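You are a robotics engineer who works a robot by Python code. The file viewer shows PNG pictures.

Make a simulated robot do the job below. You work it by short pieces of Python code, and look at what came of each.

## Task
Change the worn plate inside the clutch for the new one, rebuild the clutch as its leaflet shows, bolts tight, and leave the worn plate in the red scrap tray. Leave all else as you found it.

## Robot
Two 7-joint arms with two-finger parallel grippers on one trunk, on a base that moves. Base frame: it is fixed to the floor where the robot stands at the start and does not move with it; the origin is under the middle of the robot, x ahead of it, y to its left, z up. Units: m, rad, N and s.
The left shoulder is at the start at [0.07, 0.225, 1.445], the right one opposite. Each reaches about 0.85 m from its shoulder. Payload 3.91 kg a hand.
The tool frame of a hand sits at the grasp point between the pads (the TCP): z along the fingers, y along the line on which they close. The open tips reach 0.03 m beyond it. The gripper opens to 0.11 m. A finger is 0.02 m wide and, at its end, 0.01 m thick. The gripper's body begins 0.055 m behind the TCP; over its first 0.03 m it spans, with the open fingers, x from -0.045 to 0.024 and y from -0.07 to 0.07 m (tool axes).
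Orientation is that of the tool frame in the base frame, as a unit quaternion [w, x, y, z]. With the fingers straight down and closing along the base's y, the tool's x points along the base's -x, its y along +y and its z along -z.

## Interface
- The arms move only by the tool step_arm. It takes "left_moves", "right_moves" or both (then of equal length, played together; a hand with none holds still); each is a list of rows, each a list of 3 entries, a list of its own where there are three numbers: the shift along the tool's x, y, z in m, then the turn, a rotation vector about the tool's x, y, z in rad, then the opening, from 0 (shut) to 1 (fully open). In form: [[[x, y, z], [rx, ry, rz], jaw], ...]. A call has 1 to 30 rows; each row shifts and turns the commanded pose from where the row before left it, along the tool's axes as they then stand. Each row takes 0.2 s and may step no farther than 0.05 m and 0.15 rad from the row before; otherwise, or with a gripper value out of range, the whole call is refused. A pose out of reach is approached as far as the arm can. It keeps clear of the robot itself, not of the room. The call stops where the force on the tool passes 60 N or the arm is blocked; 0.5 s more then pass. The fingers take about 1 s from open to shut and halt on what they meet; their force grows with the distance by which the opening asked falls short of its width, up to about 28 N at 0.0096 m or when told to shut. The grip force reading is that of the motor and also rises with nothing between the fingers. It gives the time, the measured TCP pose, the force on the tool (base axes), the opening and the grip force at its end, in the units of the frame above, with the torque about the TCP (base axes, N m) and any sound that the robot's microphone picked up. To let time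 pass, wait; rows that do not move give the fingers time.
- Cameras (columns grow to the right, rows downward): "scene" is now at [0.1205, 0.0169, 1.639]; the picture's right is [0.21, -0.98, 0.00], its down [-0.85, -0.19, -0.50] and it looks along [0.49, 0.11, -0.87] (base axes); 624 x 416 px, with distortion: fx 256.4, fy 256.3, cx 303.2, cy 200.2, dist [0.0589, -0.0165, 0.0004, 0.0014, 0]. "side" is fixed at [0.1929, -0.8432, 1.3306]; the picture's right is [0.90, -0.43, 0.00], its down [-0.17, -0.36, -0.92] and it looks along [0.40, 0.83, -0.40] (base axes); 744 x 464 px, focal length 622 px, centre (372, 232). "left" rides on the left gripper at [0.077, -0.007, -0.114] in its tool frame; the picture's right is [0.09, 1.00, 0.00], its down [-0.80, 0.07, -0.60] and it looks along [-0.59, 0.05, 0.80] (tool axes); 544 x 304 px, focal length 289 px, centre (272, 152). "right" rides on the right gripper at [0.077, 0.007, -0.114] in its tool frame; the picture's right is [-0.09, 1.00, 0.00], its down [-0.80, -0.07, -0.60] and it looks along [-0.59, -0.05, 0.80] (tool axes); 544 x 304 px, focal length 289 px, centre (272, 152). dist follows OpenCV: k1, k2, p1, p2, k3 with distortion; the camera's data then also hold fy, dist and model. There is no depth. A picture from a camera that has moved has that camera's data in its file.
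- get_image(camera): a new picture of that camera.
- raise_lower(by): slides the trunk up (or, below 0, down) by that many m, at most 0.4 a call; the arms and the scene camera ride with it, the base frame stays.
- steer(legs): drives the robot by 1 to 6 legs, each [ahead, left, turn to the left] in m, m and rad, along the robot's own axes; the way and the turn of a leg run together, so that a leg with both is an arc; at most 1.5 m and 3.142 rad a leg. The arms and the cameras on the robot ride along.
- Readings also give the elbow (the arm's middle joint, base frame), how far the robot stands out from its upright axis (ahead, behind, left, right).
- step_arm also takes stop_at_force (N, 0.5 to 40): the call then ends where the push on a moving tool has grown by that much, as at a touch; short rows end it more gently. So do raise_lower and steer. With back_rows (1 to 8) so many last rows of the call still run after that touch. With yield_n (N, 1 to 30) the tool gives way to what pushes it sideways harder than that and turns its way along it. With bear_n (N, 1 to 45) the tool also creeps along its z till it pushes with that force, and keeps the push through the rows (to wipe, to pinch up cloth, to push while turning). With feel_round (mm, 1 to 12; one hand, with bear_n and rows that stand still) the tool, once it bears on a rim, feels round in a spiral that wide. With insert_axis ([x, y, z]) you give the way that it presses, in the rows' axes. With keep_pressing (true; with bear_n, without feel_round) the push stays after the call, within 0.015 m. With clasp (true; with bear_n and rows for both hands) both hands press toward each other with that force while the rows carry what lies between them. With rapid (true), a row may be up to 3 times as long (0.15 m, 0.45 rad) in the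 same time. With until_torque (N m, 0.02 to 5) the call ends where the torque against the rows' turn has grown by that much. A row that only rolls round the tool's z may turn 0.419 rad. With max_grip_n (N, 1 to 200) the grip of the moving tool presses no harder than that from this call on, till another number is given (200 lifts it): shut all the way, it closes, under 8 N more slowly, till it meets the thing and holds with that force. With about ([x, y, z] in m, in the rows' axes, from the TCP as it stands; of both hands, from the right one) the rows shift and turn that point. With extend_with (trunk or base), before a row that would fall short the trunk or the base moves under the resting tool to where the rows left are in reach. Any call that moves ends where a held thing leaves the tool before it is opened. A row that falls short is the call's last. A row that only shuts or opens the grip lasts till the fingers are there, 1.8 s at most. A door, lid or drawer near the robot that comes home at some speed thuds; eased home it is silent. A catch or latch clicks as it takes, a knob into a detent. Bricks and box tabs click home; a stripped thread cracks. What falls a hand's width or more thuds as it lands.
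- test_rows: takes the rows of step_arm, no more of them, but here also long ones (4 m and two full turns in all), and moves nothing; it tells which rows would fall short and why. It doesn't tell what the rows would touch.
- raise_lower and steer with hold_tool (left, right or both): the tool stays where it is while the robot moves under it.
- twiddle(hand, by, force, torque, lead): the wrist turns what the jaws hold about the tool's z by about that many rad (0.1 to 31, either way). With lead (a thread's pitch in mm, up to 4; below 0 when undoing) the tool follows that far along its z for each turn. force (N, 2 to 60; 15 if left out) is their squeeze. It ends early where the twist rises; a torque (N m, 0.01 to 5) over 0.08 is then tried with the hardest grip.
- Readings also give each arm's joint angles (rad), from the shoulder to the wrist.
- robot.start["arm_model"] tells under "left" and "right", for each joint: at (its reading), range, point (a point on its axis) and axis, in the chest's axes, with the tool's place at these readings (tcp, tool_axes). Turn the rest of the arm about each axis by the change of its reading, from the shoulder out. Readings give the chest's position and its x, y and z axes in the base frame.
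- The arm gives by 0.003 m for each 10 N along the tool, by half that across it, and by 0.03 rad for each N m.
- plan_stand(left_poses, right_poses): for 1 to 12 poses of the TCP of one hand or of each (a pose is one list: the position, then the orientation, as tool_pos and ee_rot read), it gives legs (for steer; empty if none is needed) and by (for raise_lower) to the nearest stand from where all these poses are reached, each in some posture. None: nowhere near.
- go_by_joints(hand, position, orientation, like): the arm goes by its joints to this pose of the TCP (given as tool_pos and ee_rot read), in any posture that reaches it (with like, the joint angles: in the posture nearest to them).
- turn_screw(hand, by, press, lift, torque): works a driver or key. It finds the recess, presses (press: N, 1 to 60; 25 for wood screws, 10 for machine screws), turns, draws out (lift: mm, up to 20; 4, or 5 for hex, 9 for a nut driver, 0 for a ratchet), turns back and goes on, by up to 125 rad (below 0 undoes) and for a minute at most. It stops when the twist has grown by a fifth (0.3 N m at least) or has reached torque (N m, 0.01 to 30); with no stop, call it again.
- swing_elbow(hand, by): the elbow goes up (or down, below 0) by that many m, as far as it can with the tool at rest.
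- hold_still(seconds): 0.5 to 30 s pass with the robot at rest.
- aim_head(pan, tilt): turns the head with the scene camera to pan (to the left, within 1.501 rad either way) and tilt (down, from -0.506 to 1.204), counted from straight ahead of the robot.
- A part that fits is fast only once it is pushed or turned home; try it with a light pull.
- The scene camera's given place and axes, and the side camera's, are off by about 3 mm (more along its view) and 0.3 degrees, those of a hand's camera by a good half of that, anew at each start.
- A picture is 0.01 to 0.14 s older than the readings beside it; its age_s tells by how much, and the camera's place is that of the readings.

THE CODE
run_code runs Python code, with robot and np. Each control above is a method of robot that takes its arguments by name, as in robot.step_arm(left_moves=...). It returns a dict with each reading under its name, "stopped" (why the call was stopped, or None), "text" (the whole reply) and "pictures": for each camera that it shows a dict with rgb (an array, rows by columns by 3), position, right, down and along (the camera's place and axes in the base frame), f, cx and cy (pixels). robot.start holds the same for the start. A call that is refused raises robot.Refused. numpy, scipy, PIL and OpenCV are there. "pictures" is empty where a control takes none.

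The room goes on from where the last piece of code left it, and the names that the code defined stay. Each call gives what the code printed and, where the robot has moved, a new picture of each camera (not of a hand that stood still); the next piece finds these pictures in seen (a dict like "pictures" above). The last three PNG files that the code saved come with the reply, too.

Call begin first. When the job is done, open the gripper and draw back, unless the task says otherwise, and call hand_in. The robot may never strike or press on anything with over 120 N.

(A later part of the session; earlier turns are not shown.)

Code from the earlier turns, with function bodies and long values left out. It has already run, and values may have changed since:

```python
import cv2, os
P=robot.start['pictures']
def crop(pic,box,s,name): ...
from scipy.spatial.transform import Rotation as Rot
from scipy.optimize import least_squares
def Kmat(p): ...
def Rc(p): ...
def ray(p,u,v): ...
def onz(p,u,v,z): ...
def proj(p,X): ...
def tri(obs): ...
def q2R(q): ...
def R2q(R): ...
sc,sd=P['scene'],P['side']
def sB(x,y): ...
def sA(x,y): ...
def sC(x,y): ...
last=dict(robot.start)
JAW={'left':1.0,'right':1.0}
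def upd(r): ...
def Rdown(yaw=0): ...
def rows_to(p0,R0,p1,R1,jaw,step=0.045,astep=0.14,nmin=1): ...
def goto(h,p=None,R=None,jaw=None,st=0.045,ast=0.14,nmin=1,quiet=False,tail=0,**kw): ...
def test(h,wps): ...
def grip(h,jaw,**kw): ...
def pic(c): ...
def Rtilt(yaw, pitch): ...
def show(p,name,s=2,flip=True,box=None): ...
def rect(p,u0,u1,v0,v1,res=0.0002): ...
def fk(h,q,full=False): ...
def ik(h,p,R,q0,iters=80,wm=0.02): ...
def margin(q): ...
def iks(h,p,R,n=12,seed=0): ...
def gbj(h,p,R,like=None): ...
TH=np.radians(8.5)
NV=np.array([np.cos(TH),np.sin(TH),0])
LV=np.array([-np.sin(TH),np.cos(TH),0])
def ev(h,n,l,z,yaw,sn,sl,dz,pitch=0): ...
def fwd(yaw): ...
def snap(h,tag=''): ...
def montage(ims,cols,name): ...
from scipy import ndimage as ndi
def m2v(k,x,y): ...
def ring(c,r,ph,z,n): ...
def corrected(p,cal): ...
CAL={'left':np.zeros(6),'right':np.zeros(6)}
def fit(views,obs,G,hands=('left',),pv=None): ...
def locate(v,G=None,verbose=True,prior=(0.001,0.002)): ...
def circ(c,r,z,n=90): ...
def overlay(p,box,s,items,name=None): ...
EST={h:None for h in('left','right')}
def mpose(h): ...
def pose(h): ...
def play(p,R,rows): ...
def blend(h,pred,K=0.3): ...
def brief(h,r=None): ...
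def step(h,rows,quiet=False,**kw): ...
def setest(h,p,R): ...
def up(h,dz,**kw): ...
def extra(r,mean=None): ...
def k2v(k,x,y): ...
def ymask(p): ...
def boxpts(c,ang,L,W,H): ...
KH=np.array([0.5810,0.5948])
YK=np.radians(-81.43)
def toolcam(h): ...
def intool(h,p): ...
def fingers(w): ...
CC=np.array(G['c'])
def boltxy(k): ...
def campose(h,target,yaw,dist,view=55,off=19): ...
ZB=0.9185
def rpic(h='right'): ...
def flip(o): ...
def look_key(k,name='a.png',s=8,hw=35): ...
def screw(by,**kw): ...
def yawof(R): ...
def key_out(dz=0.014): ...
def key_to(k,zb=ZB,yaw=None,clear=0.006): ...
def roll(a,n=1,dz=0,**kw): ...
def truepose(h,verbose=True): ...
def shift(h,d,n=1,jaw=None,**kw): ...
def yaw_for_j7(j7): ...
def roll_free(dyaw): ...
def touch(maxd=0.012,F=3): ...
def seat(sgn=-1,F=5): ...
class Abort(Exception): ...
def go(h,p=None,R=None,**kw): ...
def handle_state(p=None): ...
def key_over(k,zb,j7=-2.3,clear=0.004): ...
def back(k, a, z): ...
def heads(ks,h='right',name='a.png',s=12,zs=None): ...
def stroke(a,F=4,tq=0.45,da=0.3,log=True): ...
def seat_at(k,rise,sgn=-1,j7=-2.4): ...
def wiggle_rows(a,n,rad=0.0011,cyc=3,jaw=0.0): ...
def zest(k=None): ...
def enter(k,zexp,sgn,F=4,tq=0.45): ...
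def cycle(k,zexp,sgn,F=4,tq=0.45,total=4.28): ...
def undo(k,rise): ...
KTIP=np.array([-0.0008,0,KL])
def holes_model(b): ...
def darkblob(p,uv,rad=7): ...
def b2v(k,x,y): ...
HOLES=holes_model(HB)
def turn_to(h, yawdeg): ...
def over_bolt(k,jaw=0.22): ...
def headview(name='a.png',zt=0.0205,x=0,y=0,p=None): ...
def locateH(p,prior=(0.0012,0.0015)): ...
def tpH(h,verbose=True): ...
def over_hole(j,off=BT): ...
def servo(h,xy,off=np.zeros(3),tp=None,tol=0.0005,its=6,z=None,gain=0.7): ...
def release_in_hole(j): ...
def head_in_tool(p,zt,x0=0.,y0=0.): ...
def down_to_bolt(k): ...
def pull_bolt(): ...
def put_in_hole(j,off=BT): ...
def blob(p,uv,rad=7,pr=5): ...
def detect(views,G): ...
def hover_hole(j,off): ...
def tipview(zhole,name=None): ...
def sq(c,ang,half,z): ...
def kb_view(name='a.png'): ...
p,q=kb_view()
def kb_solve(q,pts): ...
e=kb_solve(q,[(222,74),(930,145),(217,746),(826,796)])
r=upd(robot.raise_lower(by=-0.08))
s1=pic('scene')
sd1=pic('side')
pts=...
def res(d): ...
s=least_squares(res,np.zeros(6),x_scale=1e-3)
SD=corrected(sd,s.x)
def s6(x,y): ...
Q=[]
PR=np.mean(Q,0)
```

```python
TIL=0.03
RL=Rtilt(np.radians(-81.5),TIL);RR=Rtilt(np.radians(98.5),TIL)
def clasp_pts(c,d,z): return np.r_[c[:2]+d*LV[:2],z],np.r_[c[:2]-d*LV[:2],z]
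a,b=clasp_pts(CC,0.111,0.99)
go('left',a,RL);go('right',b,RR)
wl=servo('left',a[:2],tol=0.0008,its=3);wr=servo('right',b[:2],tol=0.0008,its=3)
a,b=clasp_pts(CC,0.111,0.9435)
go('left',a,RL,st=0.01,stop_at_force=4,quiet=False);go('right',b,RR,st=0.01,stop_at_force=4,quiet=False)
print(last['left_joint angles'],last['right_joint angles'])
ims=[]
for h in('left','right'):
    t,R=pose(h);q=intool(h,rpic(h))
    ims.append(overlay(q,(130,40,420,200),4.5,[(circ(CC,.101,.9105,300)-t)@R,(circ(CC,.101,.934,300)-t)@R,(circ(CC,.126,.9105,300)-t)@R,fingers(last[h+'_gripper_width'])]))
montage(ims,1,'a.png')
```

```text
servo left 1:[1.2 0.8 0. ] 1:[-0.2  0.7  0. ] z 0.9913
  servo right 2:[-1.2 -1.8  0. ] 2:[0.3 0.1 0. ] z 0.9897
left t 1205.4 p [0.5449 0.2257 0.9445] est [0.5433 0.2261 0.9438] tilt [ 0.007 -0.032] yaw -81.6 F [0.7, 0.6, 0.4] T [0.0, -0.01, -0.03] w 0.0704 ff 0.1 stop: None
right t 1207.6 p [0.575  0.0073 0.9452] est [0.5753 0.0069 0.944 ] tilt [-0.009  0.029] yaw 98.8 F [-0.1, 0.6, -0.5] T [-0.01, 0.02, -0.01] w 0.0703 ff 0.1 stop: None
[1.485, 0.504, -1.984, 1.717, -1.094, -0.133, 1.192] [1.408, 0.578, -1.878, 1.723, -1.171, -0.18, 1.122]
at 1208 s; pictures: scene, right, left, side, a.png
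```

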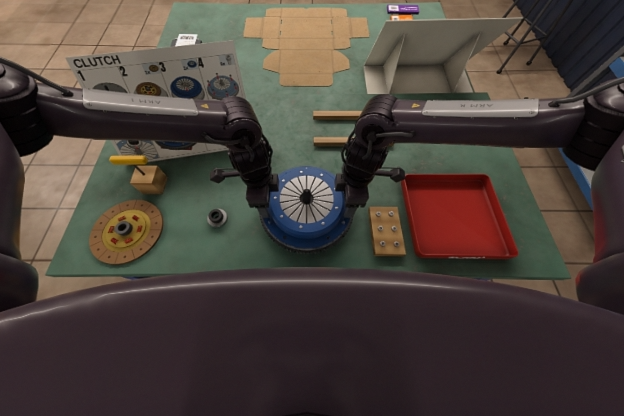

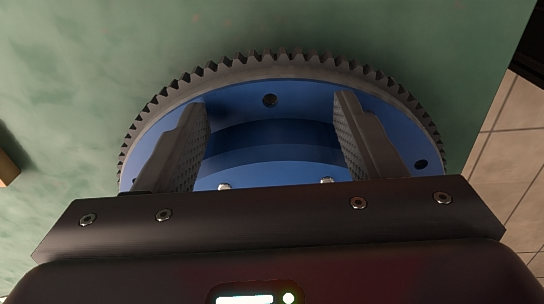

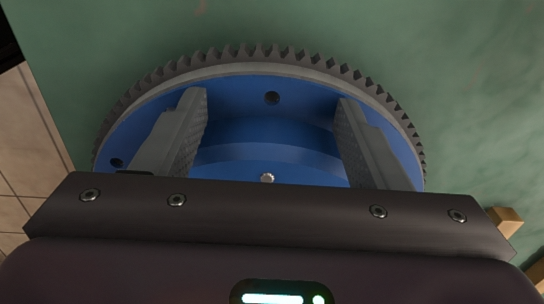

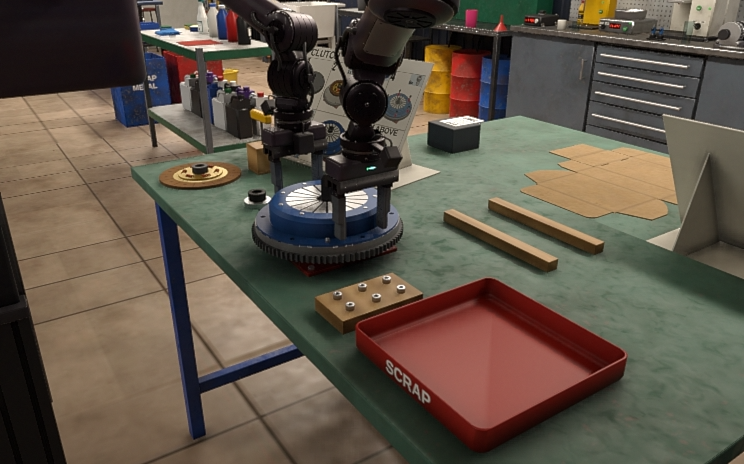

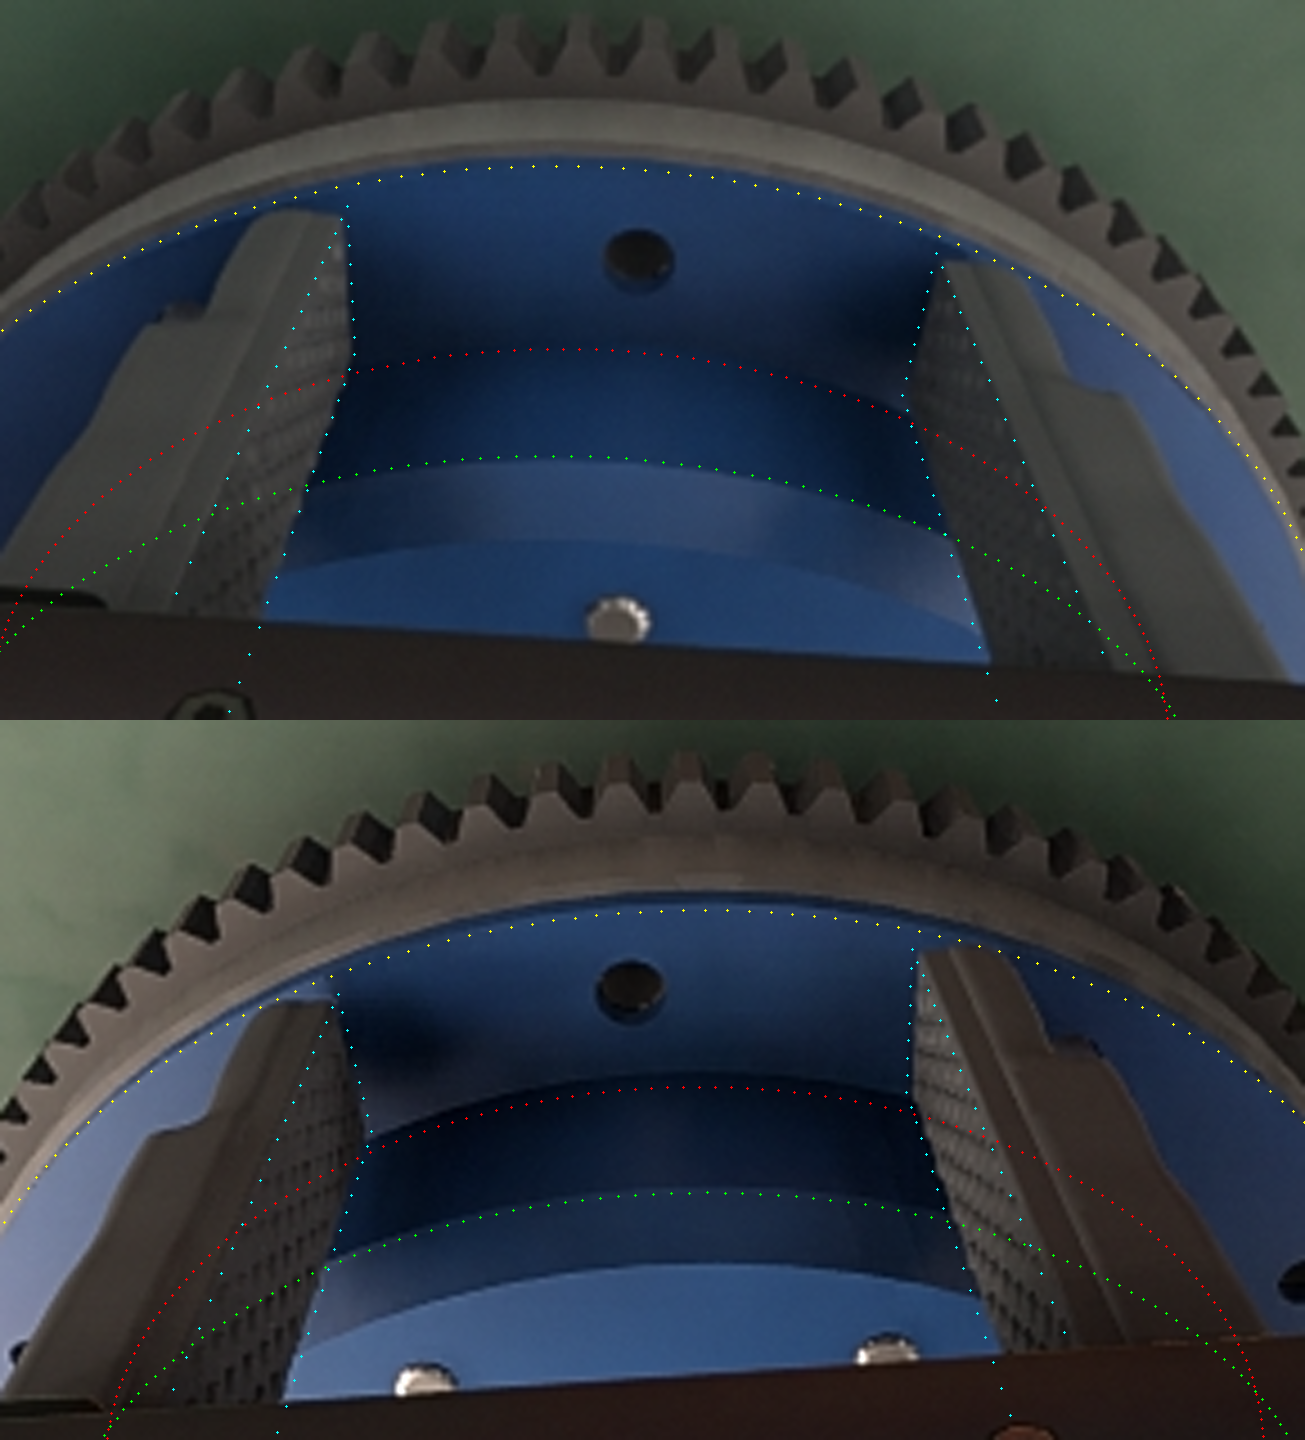

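```python
def both(d,n=1,F=None,rot=0.0,tail=0,quiet=False,dl=None,dr=None,**kw):
    rows={}
    for h,dd in(('left',dl),('right',dr)):
        p,R=mpose(h);v=np.array(d if dd is None else dd,float);rr=[]
        for i in range(n):
            w=R.T@np.array([0,0,rot/n]);rr.append([[float(x) for x in R.T@v/n],[float(x) for x in w],JAW[h]]);R=R@Rot.from_rotvec(w).as_matrix()
        rows[h+'_moves']=rr+[[[0,0,0],[0,0,0],JAW[h]]]*tail
    if F:
        pr,Rr=mpose('right');mid=(mpose('left')[0]+pr)/2
        kw.update(clasp=True,bear_n=F,about=[float(x) for x in Rr.T@(mid-pr)])
    r=upd(robot.step_arm(**rows,**kw))
    for h in EST: EST[h]=mpose(h)
    if not quiet: state(r)
    return r
def TL(v): v=np.array(v,float);return np.array([v@NV,v@LV,v[2]])
def state(r):
    pl,Rl_=mpose('left');pr,Rr_=mpose('right')
    print('t',last['time'],'mid',((pl+pr)/2).round(4),'L-R(n,l,z)',TL(pl-pr).round(4),'tiltL',TL(Rl_[:,2])[:2].round(3),'tiltR',TL(Rr_[:,2])[:2].round(3),'w',last['left_gripper_width'],last['right_gripper_width'])
    print('   FL',TL(last['left_force']).round(1),'FR',TL(last['right_force']).round(1),'TL',TL(last['left_ft_torque']).round(2),'TR',TL(last['right_ft_torque']).round(2),r.get('stopped') or '');extra(r)
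robot.step_arm(right_moves=[[[0,0,0],[0,0,0],JAW['right']]],max_grip_n=200)
r=both(None,2,dl=-0.004*LV+[0,0,-0.0007],dr=0.003*LV+[0,0,-0.0007])
r=both([0,0,0],1,F=35,tail=7)
```

```text
t 1208.7 mid [0.5593 0.1164 0.945 ] L-R(n,l,z) [ 0.0008  0.2165 -0.0014] tiltL [ 0.002 -0.033] tiltR [-0.004  0.029] w 0.0704 0.0703
   FL [-0.2 -0.3  0.2] FR [-0.7  0.7 -0.1] TL [ 0.02 -0.    0.  ] TR [ 0.01 -0.01 -0.01] 
t 1210.5 mid [0.5599 0.1179 0.945 ] L-R(n,l,z) [ 0.0003  0.2103 -0.0025] tiltL [-0.003  0.003] tiltR [-0.005 -0.007] w 0.0698 0.0705
   FL [-0.1 36.4  6. ] FR [ -1.2 -34.6   8.6] TL [ 0.35  0.03 -0.43] TR [-0.29  0.    0.11] 
   >> left_mean force: [-3.93, 27.62, 4.61] | right_mean force: [3.04, -25.63, 6.44]
at 1211 s; pictures: scene, right, left, side
```

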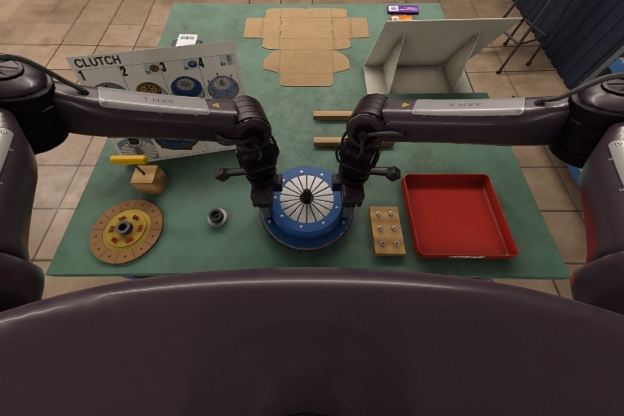

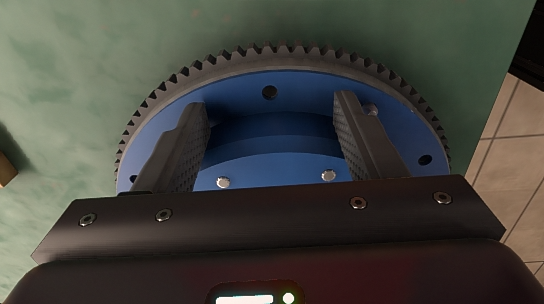

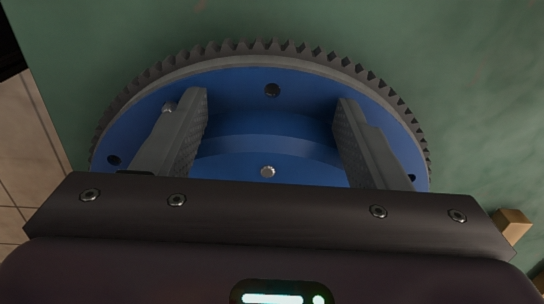

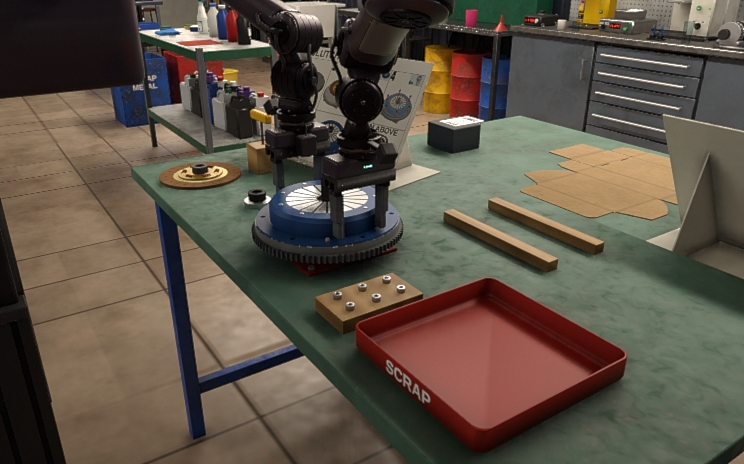

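```python
CMD={'left':RL.copy(),'right':RR.copy()}
def both(d,n=1,F=None,rot=0.0,tail=0,quiet=False,dl=None,dr=None,**kw):
    rows={};new={}
    for h,dd in(('left',dl),('right',dr)):
        R=CMD[h];v=np.array(d if dd is None else dd,float);rr=[]
        for i in range(n):
            w=R.T@np.array([0,0,rot/n]);rr.append([[float(x) for x in R.T@v/n],[float(x) for x in w],JAW[h]]);R=R@Rot.from_rotvec(w).as_matrix()
        rows[h+'_moves']=rr+[[[0,0,0],[0,0,0],JAW[h]]]*tail;new[h]=R
    if F:
        pr,Rr=mpose('right');mid=(mpose('left')[0]+pr)/2
        kw.update(clasp=True,bear_n=F,about=[float(x) for x in CMD['right'].T@(mid-pr)])
    r=upd(robot.step_arm(**rows,**kw));CMD.update(new)
    for h in EST: EST[h]=mpose(h)
    if not quiet: state(r)
    return r
REF={h:pic(h)['rgb'].copy() for h in('left','right')}
def flange_hole(h,p=None):
    p=p or pic(h);im=cv2.GaussianBlur(p['rgb'].astype(np.float32),(0,0),0.7)[65:125,245:300]
    m=ndi.binary_fill_holes((im[...,0]+2)/(im[...,2]+2)>0.6)|(im[...,2]<0.45*np.median(im[10:30,:,2]));lab,n=ndi.label(m);o=[]
    for k in range(1,n+1):
        ys,xs=np.nonzero(lab==k)
        if 90<len(ys)<300 and ys.min()>0 and ys.max()<59: o.append((round(xs.mean()+245,1),round(ys.mean()+65,1),len(ys)))
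    return o
print(flange_hole('left'),flange_hole('right'))
r=both([0,0,0.008],8,F=35,tail=3)
print(flange_hole('left'),flange_hole('right'))
crop(pic('side'),(240,150,420,290),7,'a.png')
```

```text
[(np.float64(271.7), np.float64(89.5), 143)] [(np.float64(269.4), np.float64(92.4), 169)]
t 1213.0 mid [0.5604 0.1164 0.945 ] L-R(n,l,z) [ 0.0005  0.2079 -0.0032] tiltL [-0.002  0.006] tiltR [-0.008 -0.012] w 0.0705 0.0704
   FL [  0.9  37.1 -10.9] FR [  1.3 -35.2 -11.1] TL [ 0.39 -0.17 -0.35] TR [-0.38 -0.11  0.21] 
   >> left_mean force: [-5.23, 35.08, -10.62] | right_mean force: [5.35, -33.08, -10.97]
[(np.float64(271.7), np.float64(89.3), 140)] [(np.float64(269.2), np.float64(92.4), 169)]
at 1213 s; pictures: scene, side, a.png
```

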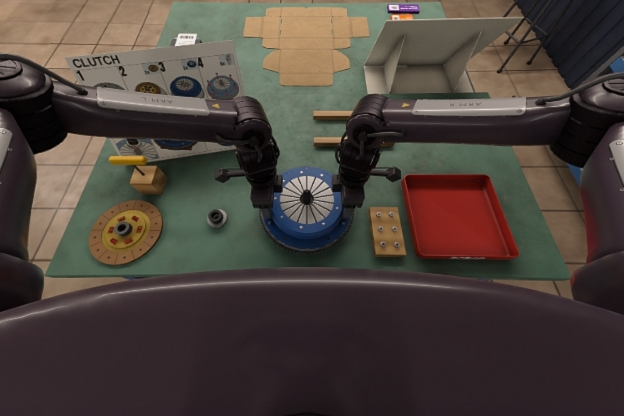

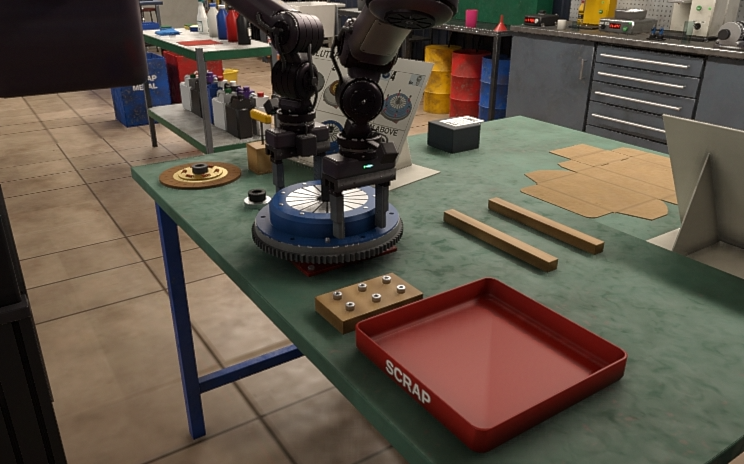

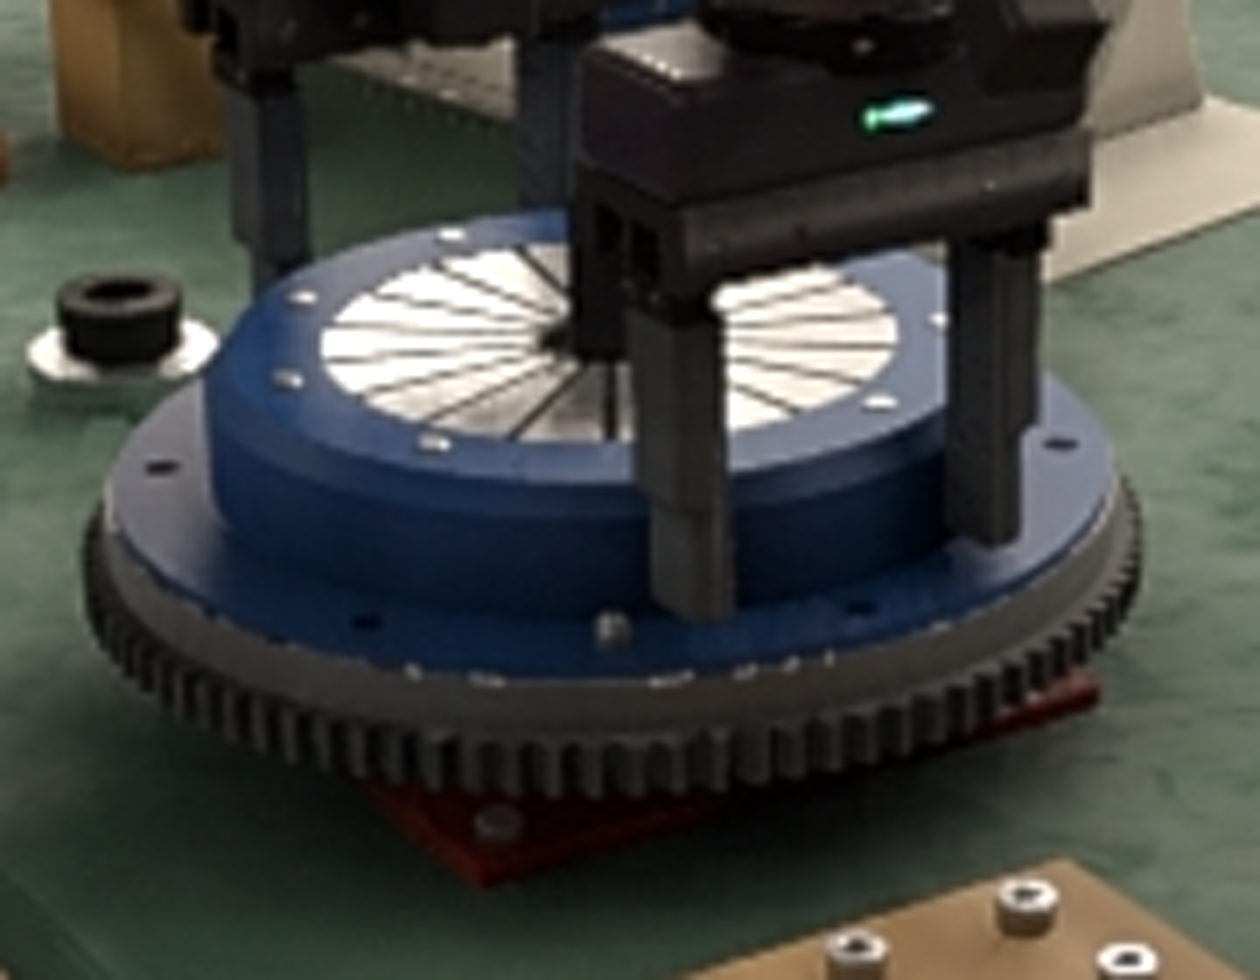

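```python
r=both([0,0,0.006],6,F=38,tail=3)
print(flange_hole('left'),flange_hole('right'))
crop(pic('side'),(240,150,420,290),7,'a.png')
```

```text
t 1215.0 mid [0.559  0.1168 0.9494] L-R(n,l,z) [-0.0003  0.2098 -0.0023] tiltL [-0.003  0.013] tiltR [-0.008 -0.018] w 0.0713 0.0712
   FL [  0.7  38.2 -14.7] FR [  0.8 -37.1 -14.5] TL [ 0.49 -0.15 -0.38] TR [-0.5  -0.03  0.14] 
   >> left_mean force: [-4.7, 38.23, -13.83] | right_mean force: [6.3, -36.69, -14.58]
[(np.float64(272.5), np.float64(87.2), 130)] [(np.float64(268.8), np.float64(90.4), 161), (np.float64(253.0), np.float64(113.8), 143)]
at 1215 s; pictures: scene, right, left, side, a.png
```

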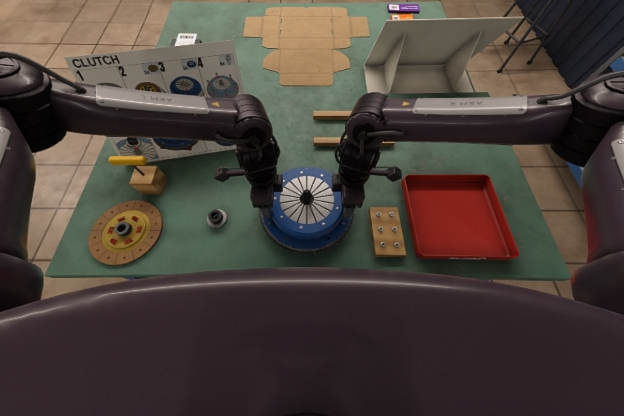

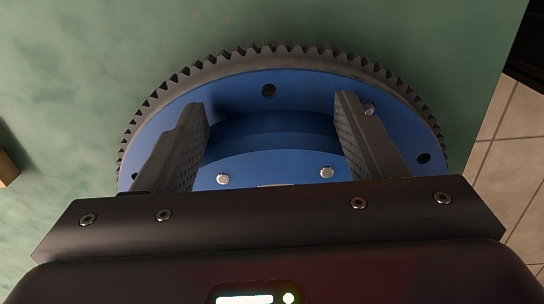

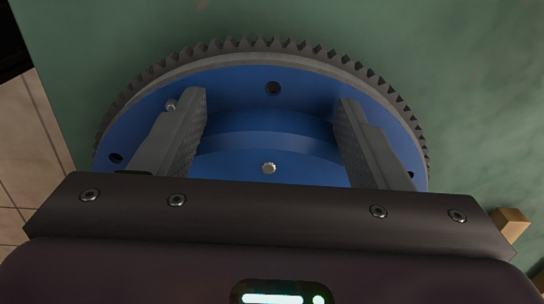

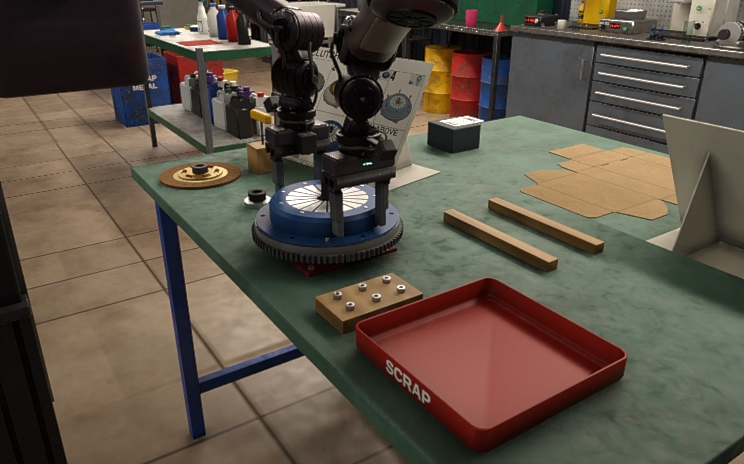

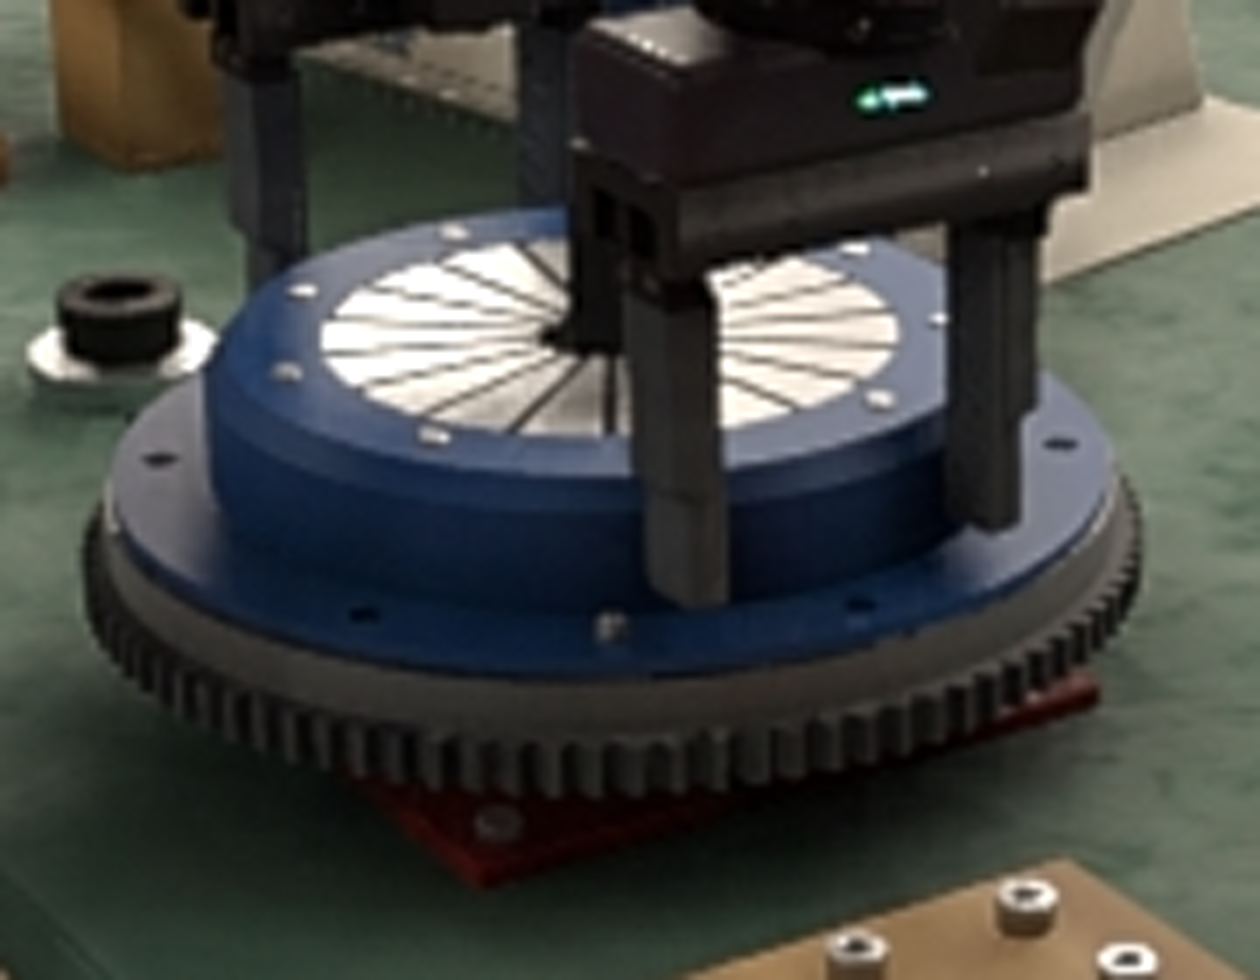

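```python
def slip():
    o=[]
    for h in('left','right'):
        p=pic(h);im=p['rgb'].astype(float);w=im[140:184,205:345];m=ndi.binary_fill_holes(((w[...,0]+1)/(w[...,2]+1)>0.8)&(w.sum(2)>260));lab,n=ndi.label(m)
        rv=[(round(float(np.nonzero(lab==k)[1].mean()+205),1),round(float(np.nonzero(lab==k)[0].mean()+140),1)) for k in range(1,n+1) if 60<(lab==k).sum()<260]
        o.append(([(float(a),float(b)) for a,b,c in flange_hole(h,p) if 262<a<280],rv))
    print('   marks',o);return o
slip()
for i in range(2):
    r=both([0,0,0],1,F=38,tail=10);slip()
```

```text
marks [([(272.4, 87.3)], []), ([(268.8, 90.4), (267.9, 112.9)], [(326.3, 172.2), (222.2, 178.7)])]
t 1217.4 mid [0.559  0.1168 0.9494] L-R(n,l,z) [-0.0003  0.2098 -0.0023] tiltL [-0.003  0.013] tiltR [-0.006 -0.018] w 0.0713 0.0712
   FL [  1.4  37.9 -13.8] FR [  1.5 -37.1 -14.4] TL [ 0.49 -0.12 -0.4 ] TR [-0.5  -0.05  0.15] 
   >> left_mean force: [-4.57, 38.24, -14.08] | right_mean force: [6.33, -36.98, -13.9]
   marks [([(272.5, 87.1)], []), ([(268.9, 90.4), (267.5, 112.8)], [(326.2, 172.1), (222.2, 178.6)])]
t 1219.8 mid [0.559  0.1168 0.9494] L-R(n,l,z) [-0.0003  0.2098 -0.0022] tiltL [-0.003  0.01 ] tiltR [-0.006 -0.018] w 0.0713 0.0712
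   FL [  0.9  37.6 -13.3] FR [  0.6 -37.1 -13.7] TL [ 0.45 -0.11 -0.39] TR [-0.53 -0.07  0.15] 
   >> left_mean force: [-4.7, 37.9, -13.62] | right_mean force: [6.42, -36.81, -13.74]
   marks [([(272.4, 87.1)], []), ([(268.9, 90.4)], [(326.2, 172.1), (222.1, 178.6)])]
at 1220 s; pictures: scene, side
```

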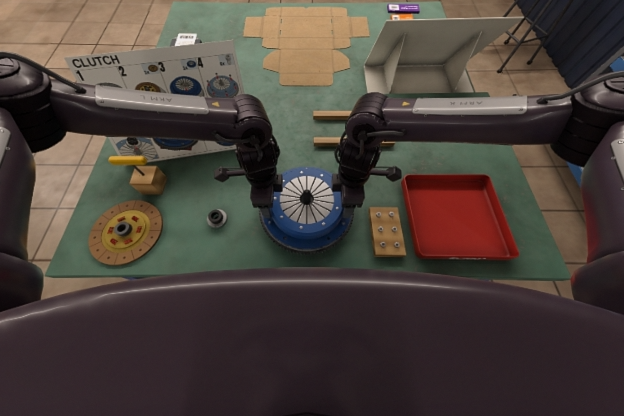

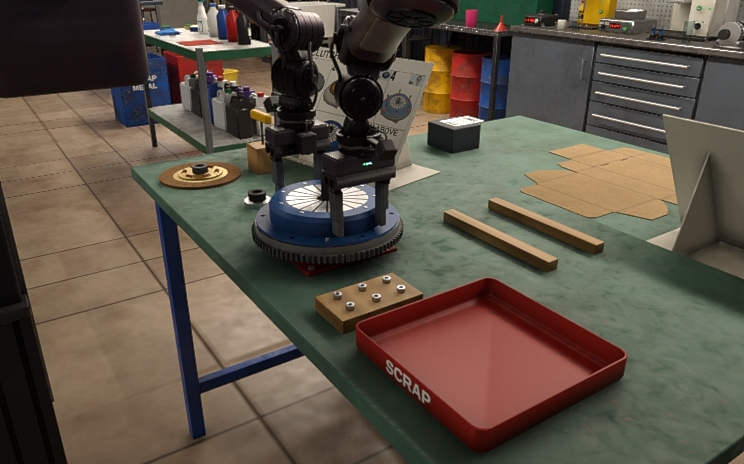

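```python
r=both([0,0,0],1,F=44,tail=4);slip()
r=both([0,0,0.004],8,F=44,tail=3);slip()
crop(pic('side'),(240,150,420,290),7,'a.png')
```

```text
t 1221.0 mid [0.5589 0.1168 0.9494] L-R(n,l,z) [-0.0004  0.2097 -0.0023] tiltL [-0.003  0.019] tiltR [-0.006 -0.021] w 0.0713 0.0712
   FL [  1.   43.8 -13.1] FR [  0.  -41.  -13.5] TL [ 0.58 -0.25 -0.41] TR [-0.56 -0.11  0.12] 
   >> left_mean force: [-5.52, 43.11, -12.76] | right_mean force: [7.13, -42.18, -13.68]
   marks [([(272.3, 87.4)], []), ([(268.8, 90.5), (268.0, 113.2)], [(326.2, 172.2), (222.2, 178.6)])]
t 1223.4 mid [0.5598 0.116  0.9531] L-R(n,l,z) [ 0.001   0.2086 -0.0026] tiltL [-0.004  0.017] tiltR [-0.008 -0.025] w 0.0714 0.0712
   FL [  1.7  44.  -14.8] FR [  1.5 -44.2 -14.8] TL [ 0.56 -0.06 -0.41] TR [-0.66 -0.06  0.2 ] 
   >> left_mean force: [-5.22, 44.16, -14.95] | right_mean force: [6.94, -42.49, -14.68]
   marks [([(272.2, 87.5)], []), ([(268.8, 90.1)], [(326.2, 172.1), (222.1, 178.4)])]
at 1223 s; pictures: scene, right, left, side, a.png
```

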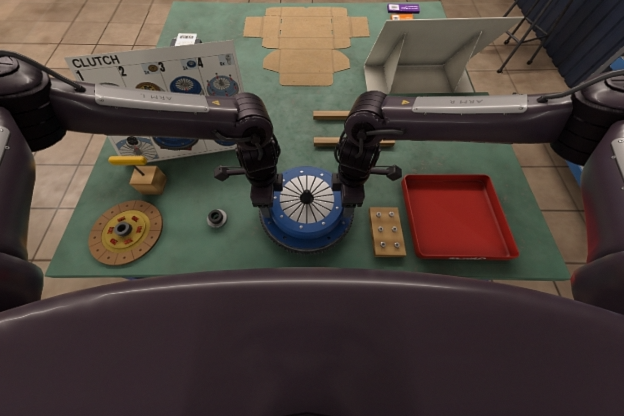

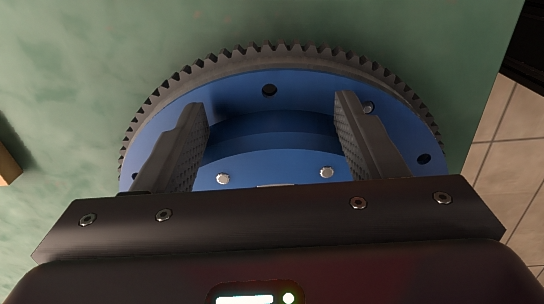

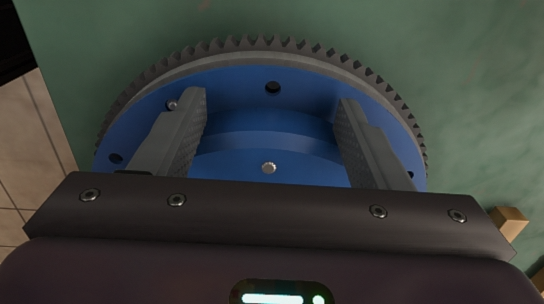

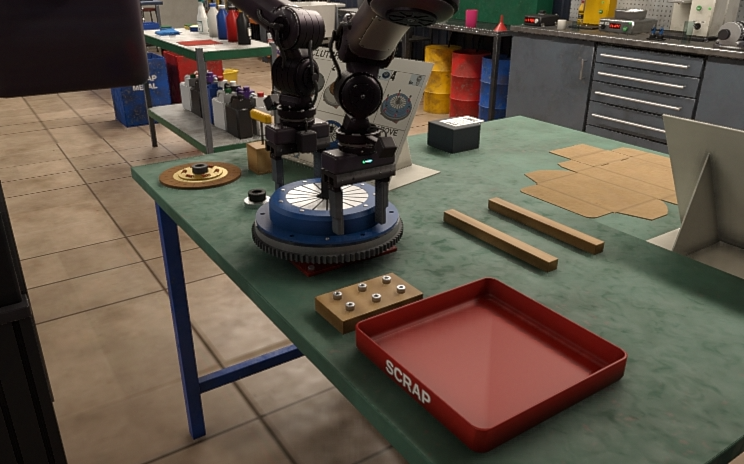

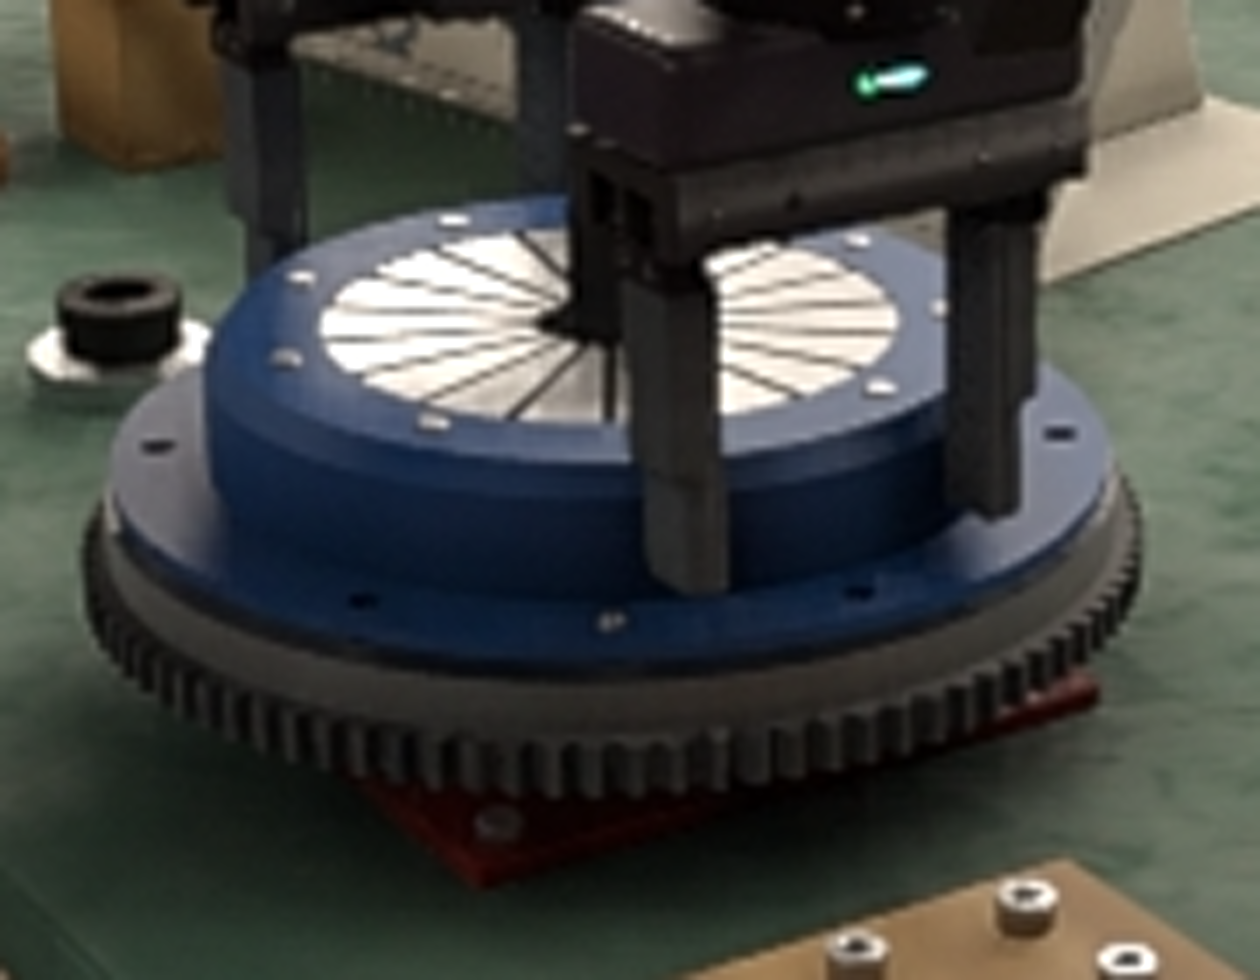

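```python
r=both([0,0,-0.002],4,F=44,tail=2);slip()
JAW['left']=JAW['right']=0.611
r=both([0,0,0],1,F=44,tail=6);slip();print(last['left_finger_force'],last['right_finger_force'])
for F in(36,31,27,24):
    r=both([0,0,0],1,F=F,tail=6);m=slip()
    if -(last['left_force'][2]+last['right_force'][2])<26.5: break
```

```text
t 1224.9 mid [0.5595 0.1168 0.9506] L-R(n,l,z) [ 0.0002  0.2084 -0.0001] tiltL [-0.004  0.017] tiltR [-0.007 -0.022] w 0.0714 0.0713
   FL [  0.5  45.1 -12.9] FR [  1.8 -42.8 -14.9] TL [ 0.55 -0.04 -0.51] TR [-0.62  0.02  0.17] 
   >> left_mean force: [-5.71, 44.29, -13.47] | right_mean force: [7.5, -42.94, -14.86]
   marks [([(272.3, 87.2)], [(269.7, 165.7)]), ([(268.9, 90.4), (268.0, 113.1)], [(326.1, 172.1), (222.1, 178.4)])]
t 1227.1 mid [0.5594 0.1166 0.9506] L-R(n,l,z) [ 0.      0.2086 -0.0007] tiltL [-0.003  0.021] tiltR [-0.003 -0.024] w 0.07 0.0694
   FL [ -1.   44.2 -13.1] FR [  0.7 -44.1 -13. ] TL [ 0.55 -0.18 -0.23] TR [-0.64 -0.17  0.14] 
   >> left_mean force: [-6.97, 43.74, -13.63] | right_mean force: [7.18, -42.83, -13.48]
   marks [([(272.9, 87.4)], [(270.8, 165.3)]), ([(268.5, 90.2), (268.5, 112.7)], [(325.3, 171.7), (221.4, 177.9)])]
7.8 7.5
t 1228.7 mid [0.5593 0.1166 0.9511] L-R(n,l,z) [-0.0001  0.209   0.    ] tiltL [-0.006  0.013] tiltR [-0.007 -0.016] w 0.0689 0.0691
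   FL [ -0.6  36.1 -14.1] FR [  0.9 -35.7 -12.8] TL [ 0.5  -0.11 -0.21] TR [-0.61 -0.09  0.06] 
   >> left_mean force: [-6.03, 36.89, -13.33] | right_mean force: [5.85, -36.22, -13.61]
   marks [([(273.5, 86.3)], [(270.2, 165.2)]), ([(268.1, 89.6), (267.1, 111.9)], [(324.9, 170.4), (221.9, 176.8)])]
t 1230.4 mid [0.5589 0.1166 0.9518] L-R(n,l,z) [-0.0001  0.21   -0.0021] tiltL [-0.004  0.01 ] tiltR [-0.007 -0.011] w 0.0684 0.0685
   FL [  0.3  30.9 -11.2] FR [  0.4 -30.3 -10. ] TL [ 0.56 -0.02 -0.19] TR [-0.57 -0.06  0.  ] 
   >> left_mean force: [-5.71, 31.38, -12.36] | right_mean force: [4.91, -30.78, -12.13]
   marks [([(273.6, 84.2)], []), ([(267.5, 87.5)], [(324.2, 166.6), (222.5, 173.9), (275.9, 181.0), (306.4, 181.3)])]
at 1230 s; pictures: scene, right, left, side
```

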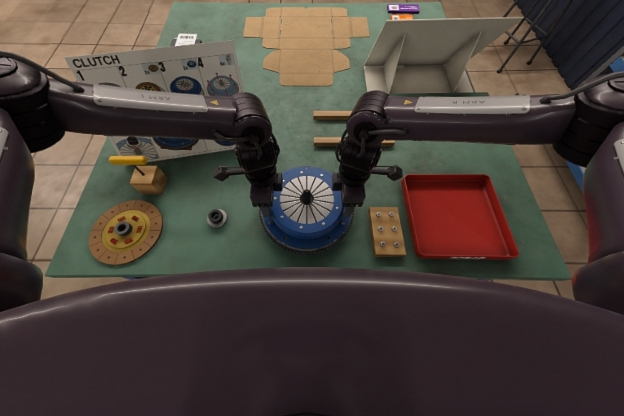

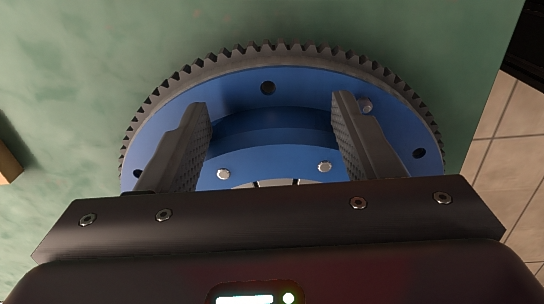

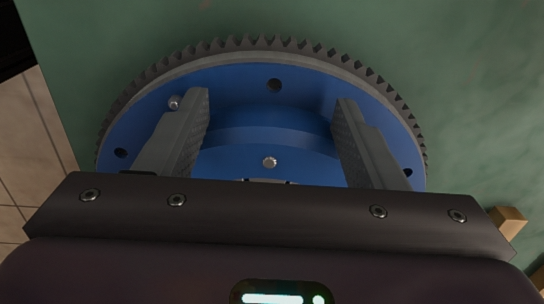

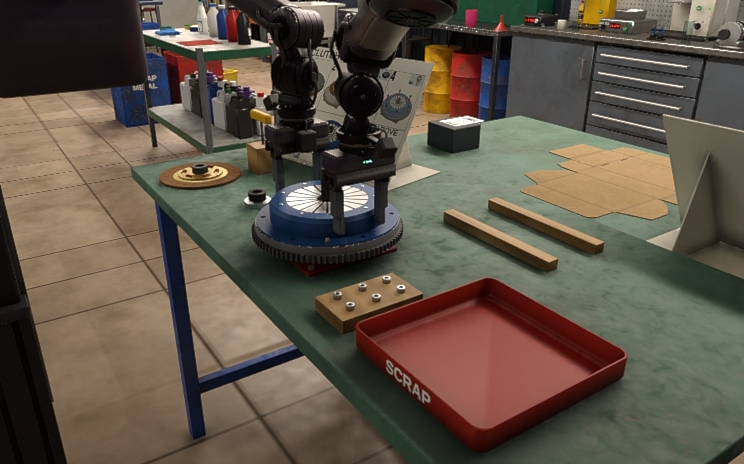

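```python
def unclasp(axis=LV):
    both([0,0,-0.003],3,F=20,tail=2,quiet=True)
    both(None,6,dl=0.012*axis,dr=-0.012*axis,quiet=False)
unclasp()
def cl_pose(c,th,d,z,til):
    ax=fwd(th);return np.r_[c[:2]+d*ax[:2],z],Rtilt(th-np.pi,til),np.r_[c[:2]-d*ax[:2],z],Rtilt(th,til),ax
def place_hands(c,th,wd,til,ztip,zsafe=None,clear=0.005):
    # ztip: height of the fingertips' inner lower corner
    dc=np.sqrt(0.101**2-(wd/2)**2)+clear
    d=dc+0.03*np.sin(til)+0.01*np.cos(til);z=ztip+0.03*np.cos(til)-0.01*np.sin(til)
    a,Ra,b,Rb,ax=cl_pose(c,th,d,z,til);zs=zsafe or z+0.05
    for h,p_,R_ in(('left',a,Ra),('right',b,Rb)):
        p,R=pose(h)
        if p[2]<zs-0.002: go(h,[p[0],p[1],zs],R,st=0.02)
        go(h,[p_[0],p_[1],zs],R_,jaw=min(1.0,wd/0.11))
        go(h,[p_[0],p_[1],z+0.012],R_,st=0.015,stop_at_force=5);go(h,p_,R_,st=0.004,stop_at_force=4)
        CMD[h]=R_.copy()
    return ax
def mu_test(ax,F=20):
    both(None,2,dl=-0.004*ax,dr=0.004*ax,quiet=True)
    both([0,0,0],1,F=F,tail=7)
    for i in range(5):
        r=both([0,0,0.002],3,F=F,tail=0,quiet=True)
        fl,fr=np.array(last['left_force']),np.array(last['right_force'])
        print('  up',2*(i+1),'Fz',fl[2],fr[2],'sq',(fl@ax).round(1),(fr@ax).round(1),'z',last['left_tool_pos'][2],last['right_tool_pos'][2],'w',last['left_gripper_width'],last['right_gripper_width'])
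        if fl[2]+fr[2]<-27: break
ax=place_hands(CC,np.radians(98.5),0.075,0.15,0.9145)
mu_test(ax)
```

```text
t 1233.4 mid [0.5599 0.1164 0.958 ] L-R(n,l,z) [ 0.0006  0.2132 -0.002 ] tiltL [ 0.003 -0.031] tiltR [-0.002  0.027] w 0.0669 0.0676
   FL [ 0.2 -0.  -0.7] FR [ 0.1 -0.5 -0.8] TL [ 0.01  0.01 -0.02] TR [-0.02  0.   -0.02] 
t 1245.5 mid [0.5592 0.1168 0.943 ] L-R(n,l,z) [-0.0004  0.2162 -0.0005] tiltL [-0.003 -0.121] tiltR [-0.001  0.12 ] w 0.075 0.075
   FL [ 0.7 21.6  4.4] FR [ -0.3 -19.    2.6] TL [ 0.57  0.05 -0.15] TR [-0.53 -0.02  0.15] 
   >> left_mean force: [-2.42, 17.23, 2.9] | right_mean force: [2.12, -16.58, 3.05]
  up 2 Fz -0.7 -1.2 sq 20.6 -19.1 z 0.9427 0.9432 w 0.075 0.075
  up 4 Fz -5.9 -6.2 sq 21.0 -19.0 z 0.9428 0.9432 w 0.075 0.075
  up 6 Fz -7.9 -7.5 sq 19.5 -19.8 z 0.9446 0.9445 w 0.0756 0.0749
  up 8 Fz -8.5 -8.5 sq 21.6 -19.8 z 0.9448 0.9444 w 0.0754 0.0749
  up 10 Fz -8.7 -8.0 sq 21.7 -19.7 z 0.9466 0.9484 w 0.0752 0.0749
at 1250 s; pictures: scene, right, left, side
```

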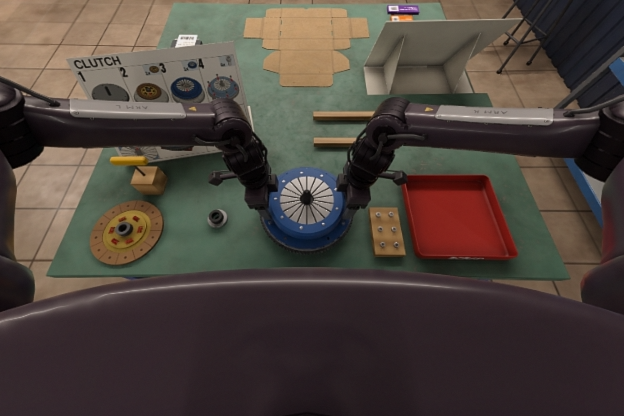

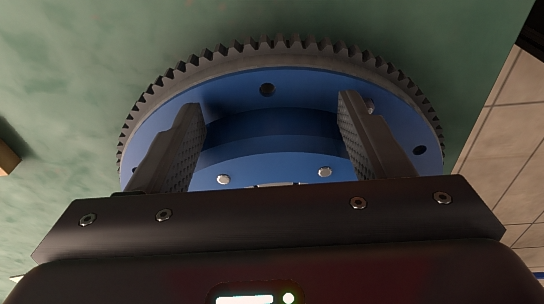

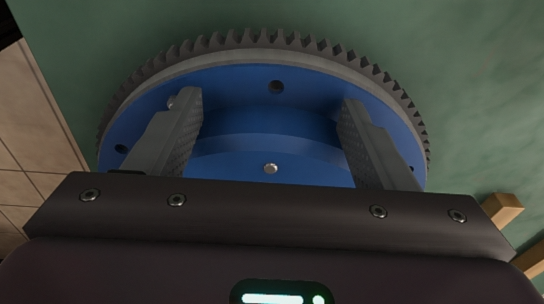

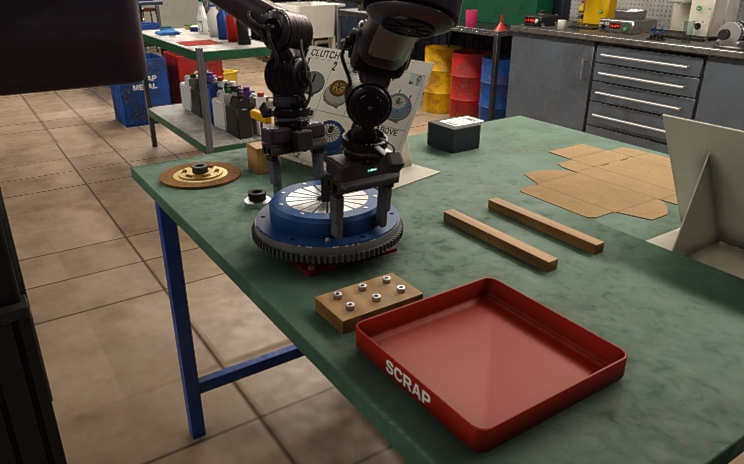

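```python
def unclasp(axis=LV,down=0.003):
    if down: both([0,0,-down],3,F=20,tail=2,quiet=True)
    both(None,7,dl=0.014*axis,dr=-0.014*axis,quiet=False)
unclasp(ax)
ax=place_hands(CC,np.radians(98.5),0.11,0.10,0.922)
mu_test(ax)
```

```text
t 1253.2 mid [0.5579 0.1164 0.95  ] L-R(n,l,z) [-0.0007  0.2251 -0.0001] tiltL [-0.001 -0.151] tiltR [0.001 0.151] w 0.0746 0.0745
   FL [ 0.4 -0.5 -0.6] FR [-0.7 -0.5  0.4] TL [ 0.    0.01 -0.02] TR [0.   0.   0.01] 
t 1265.6 mid [0.5591 0.1162 0.9508] L-R(n,l,z) [0.0002 0.1905 0.0019] tiltL [ 0.001 -0.062] tiltR [-0.002  0.07 ] w 0.1101 0.11
   FL [-0.9 20.6  3.5] FR [ -0.8 -21.3   5.5] TL [ 0.53  0.02 -0.2 ] TR [-0.55  0.01  0.03] 
   >> left_mean force: [-2.54, 15.84, 3.11] | right_mean force: [2.47, -16.6, 3.47]
  up 2 Fz -1.8 1.2 sq 19.0 -20.3 z 0.9517 0.9498 w 0.1101 0.11
  up 4 Fz -4.7 -6.7 sq 19.9 -19.7 z 0.9518 0.9499 w 0.1101 0.11
  up 6 Fz -8.8 -9.2 sq 19.9 -20.0 z 0.9512 0.9504 w 0.1101 0.11
  up 8 Fz -8.7 -9.0 sq 20.2 -20.6 z 0.9536 0.9531 w 0.1101 0.11
  up 10 Fz -9.5 -10.6 sq 20.9 -21.2 z 0.9563 0.956 w 0.1101 0.11
at 1270 s; pictures: scene, right, left, side
```

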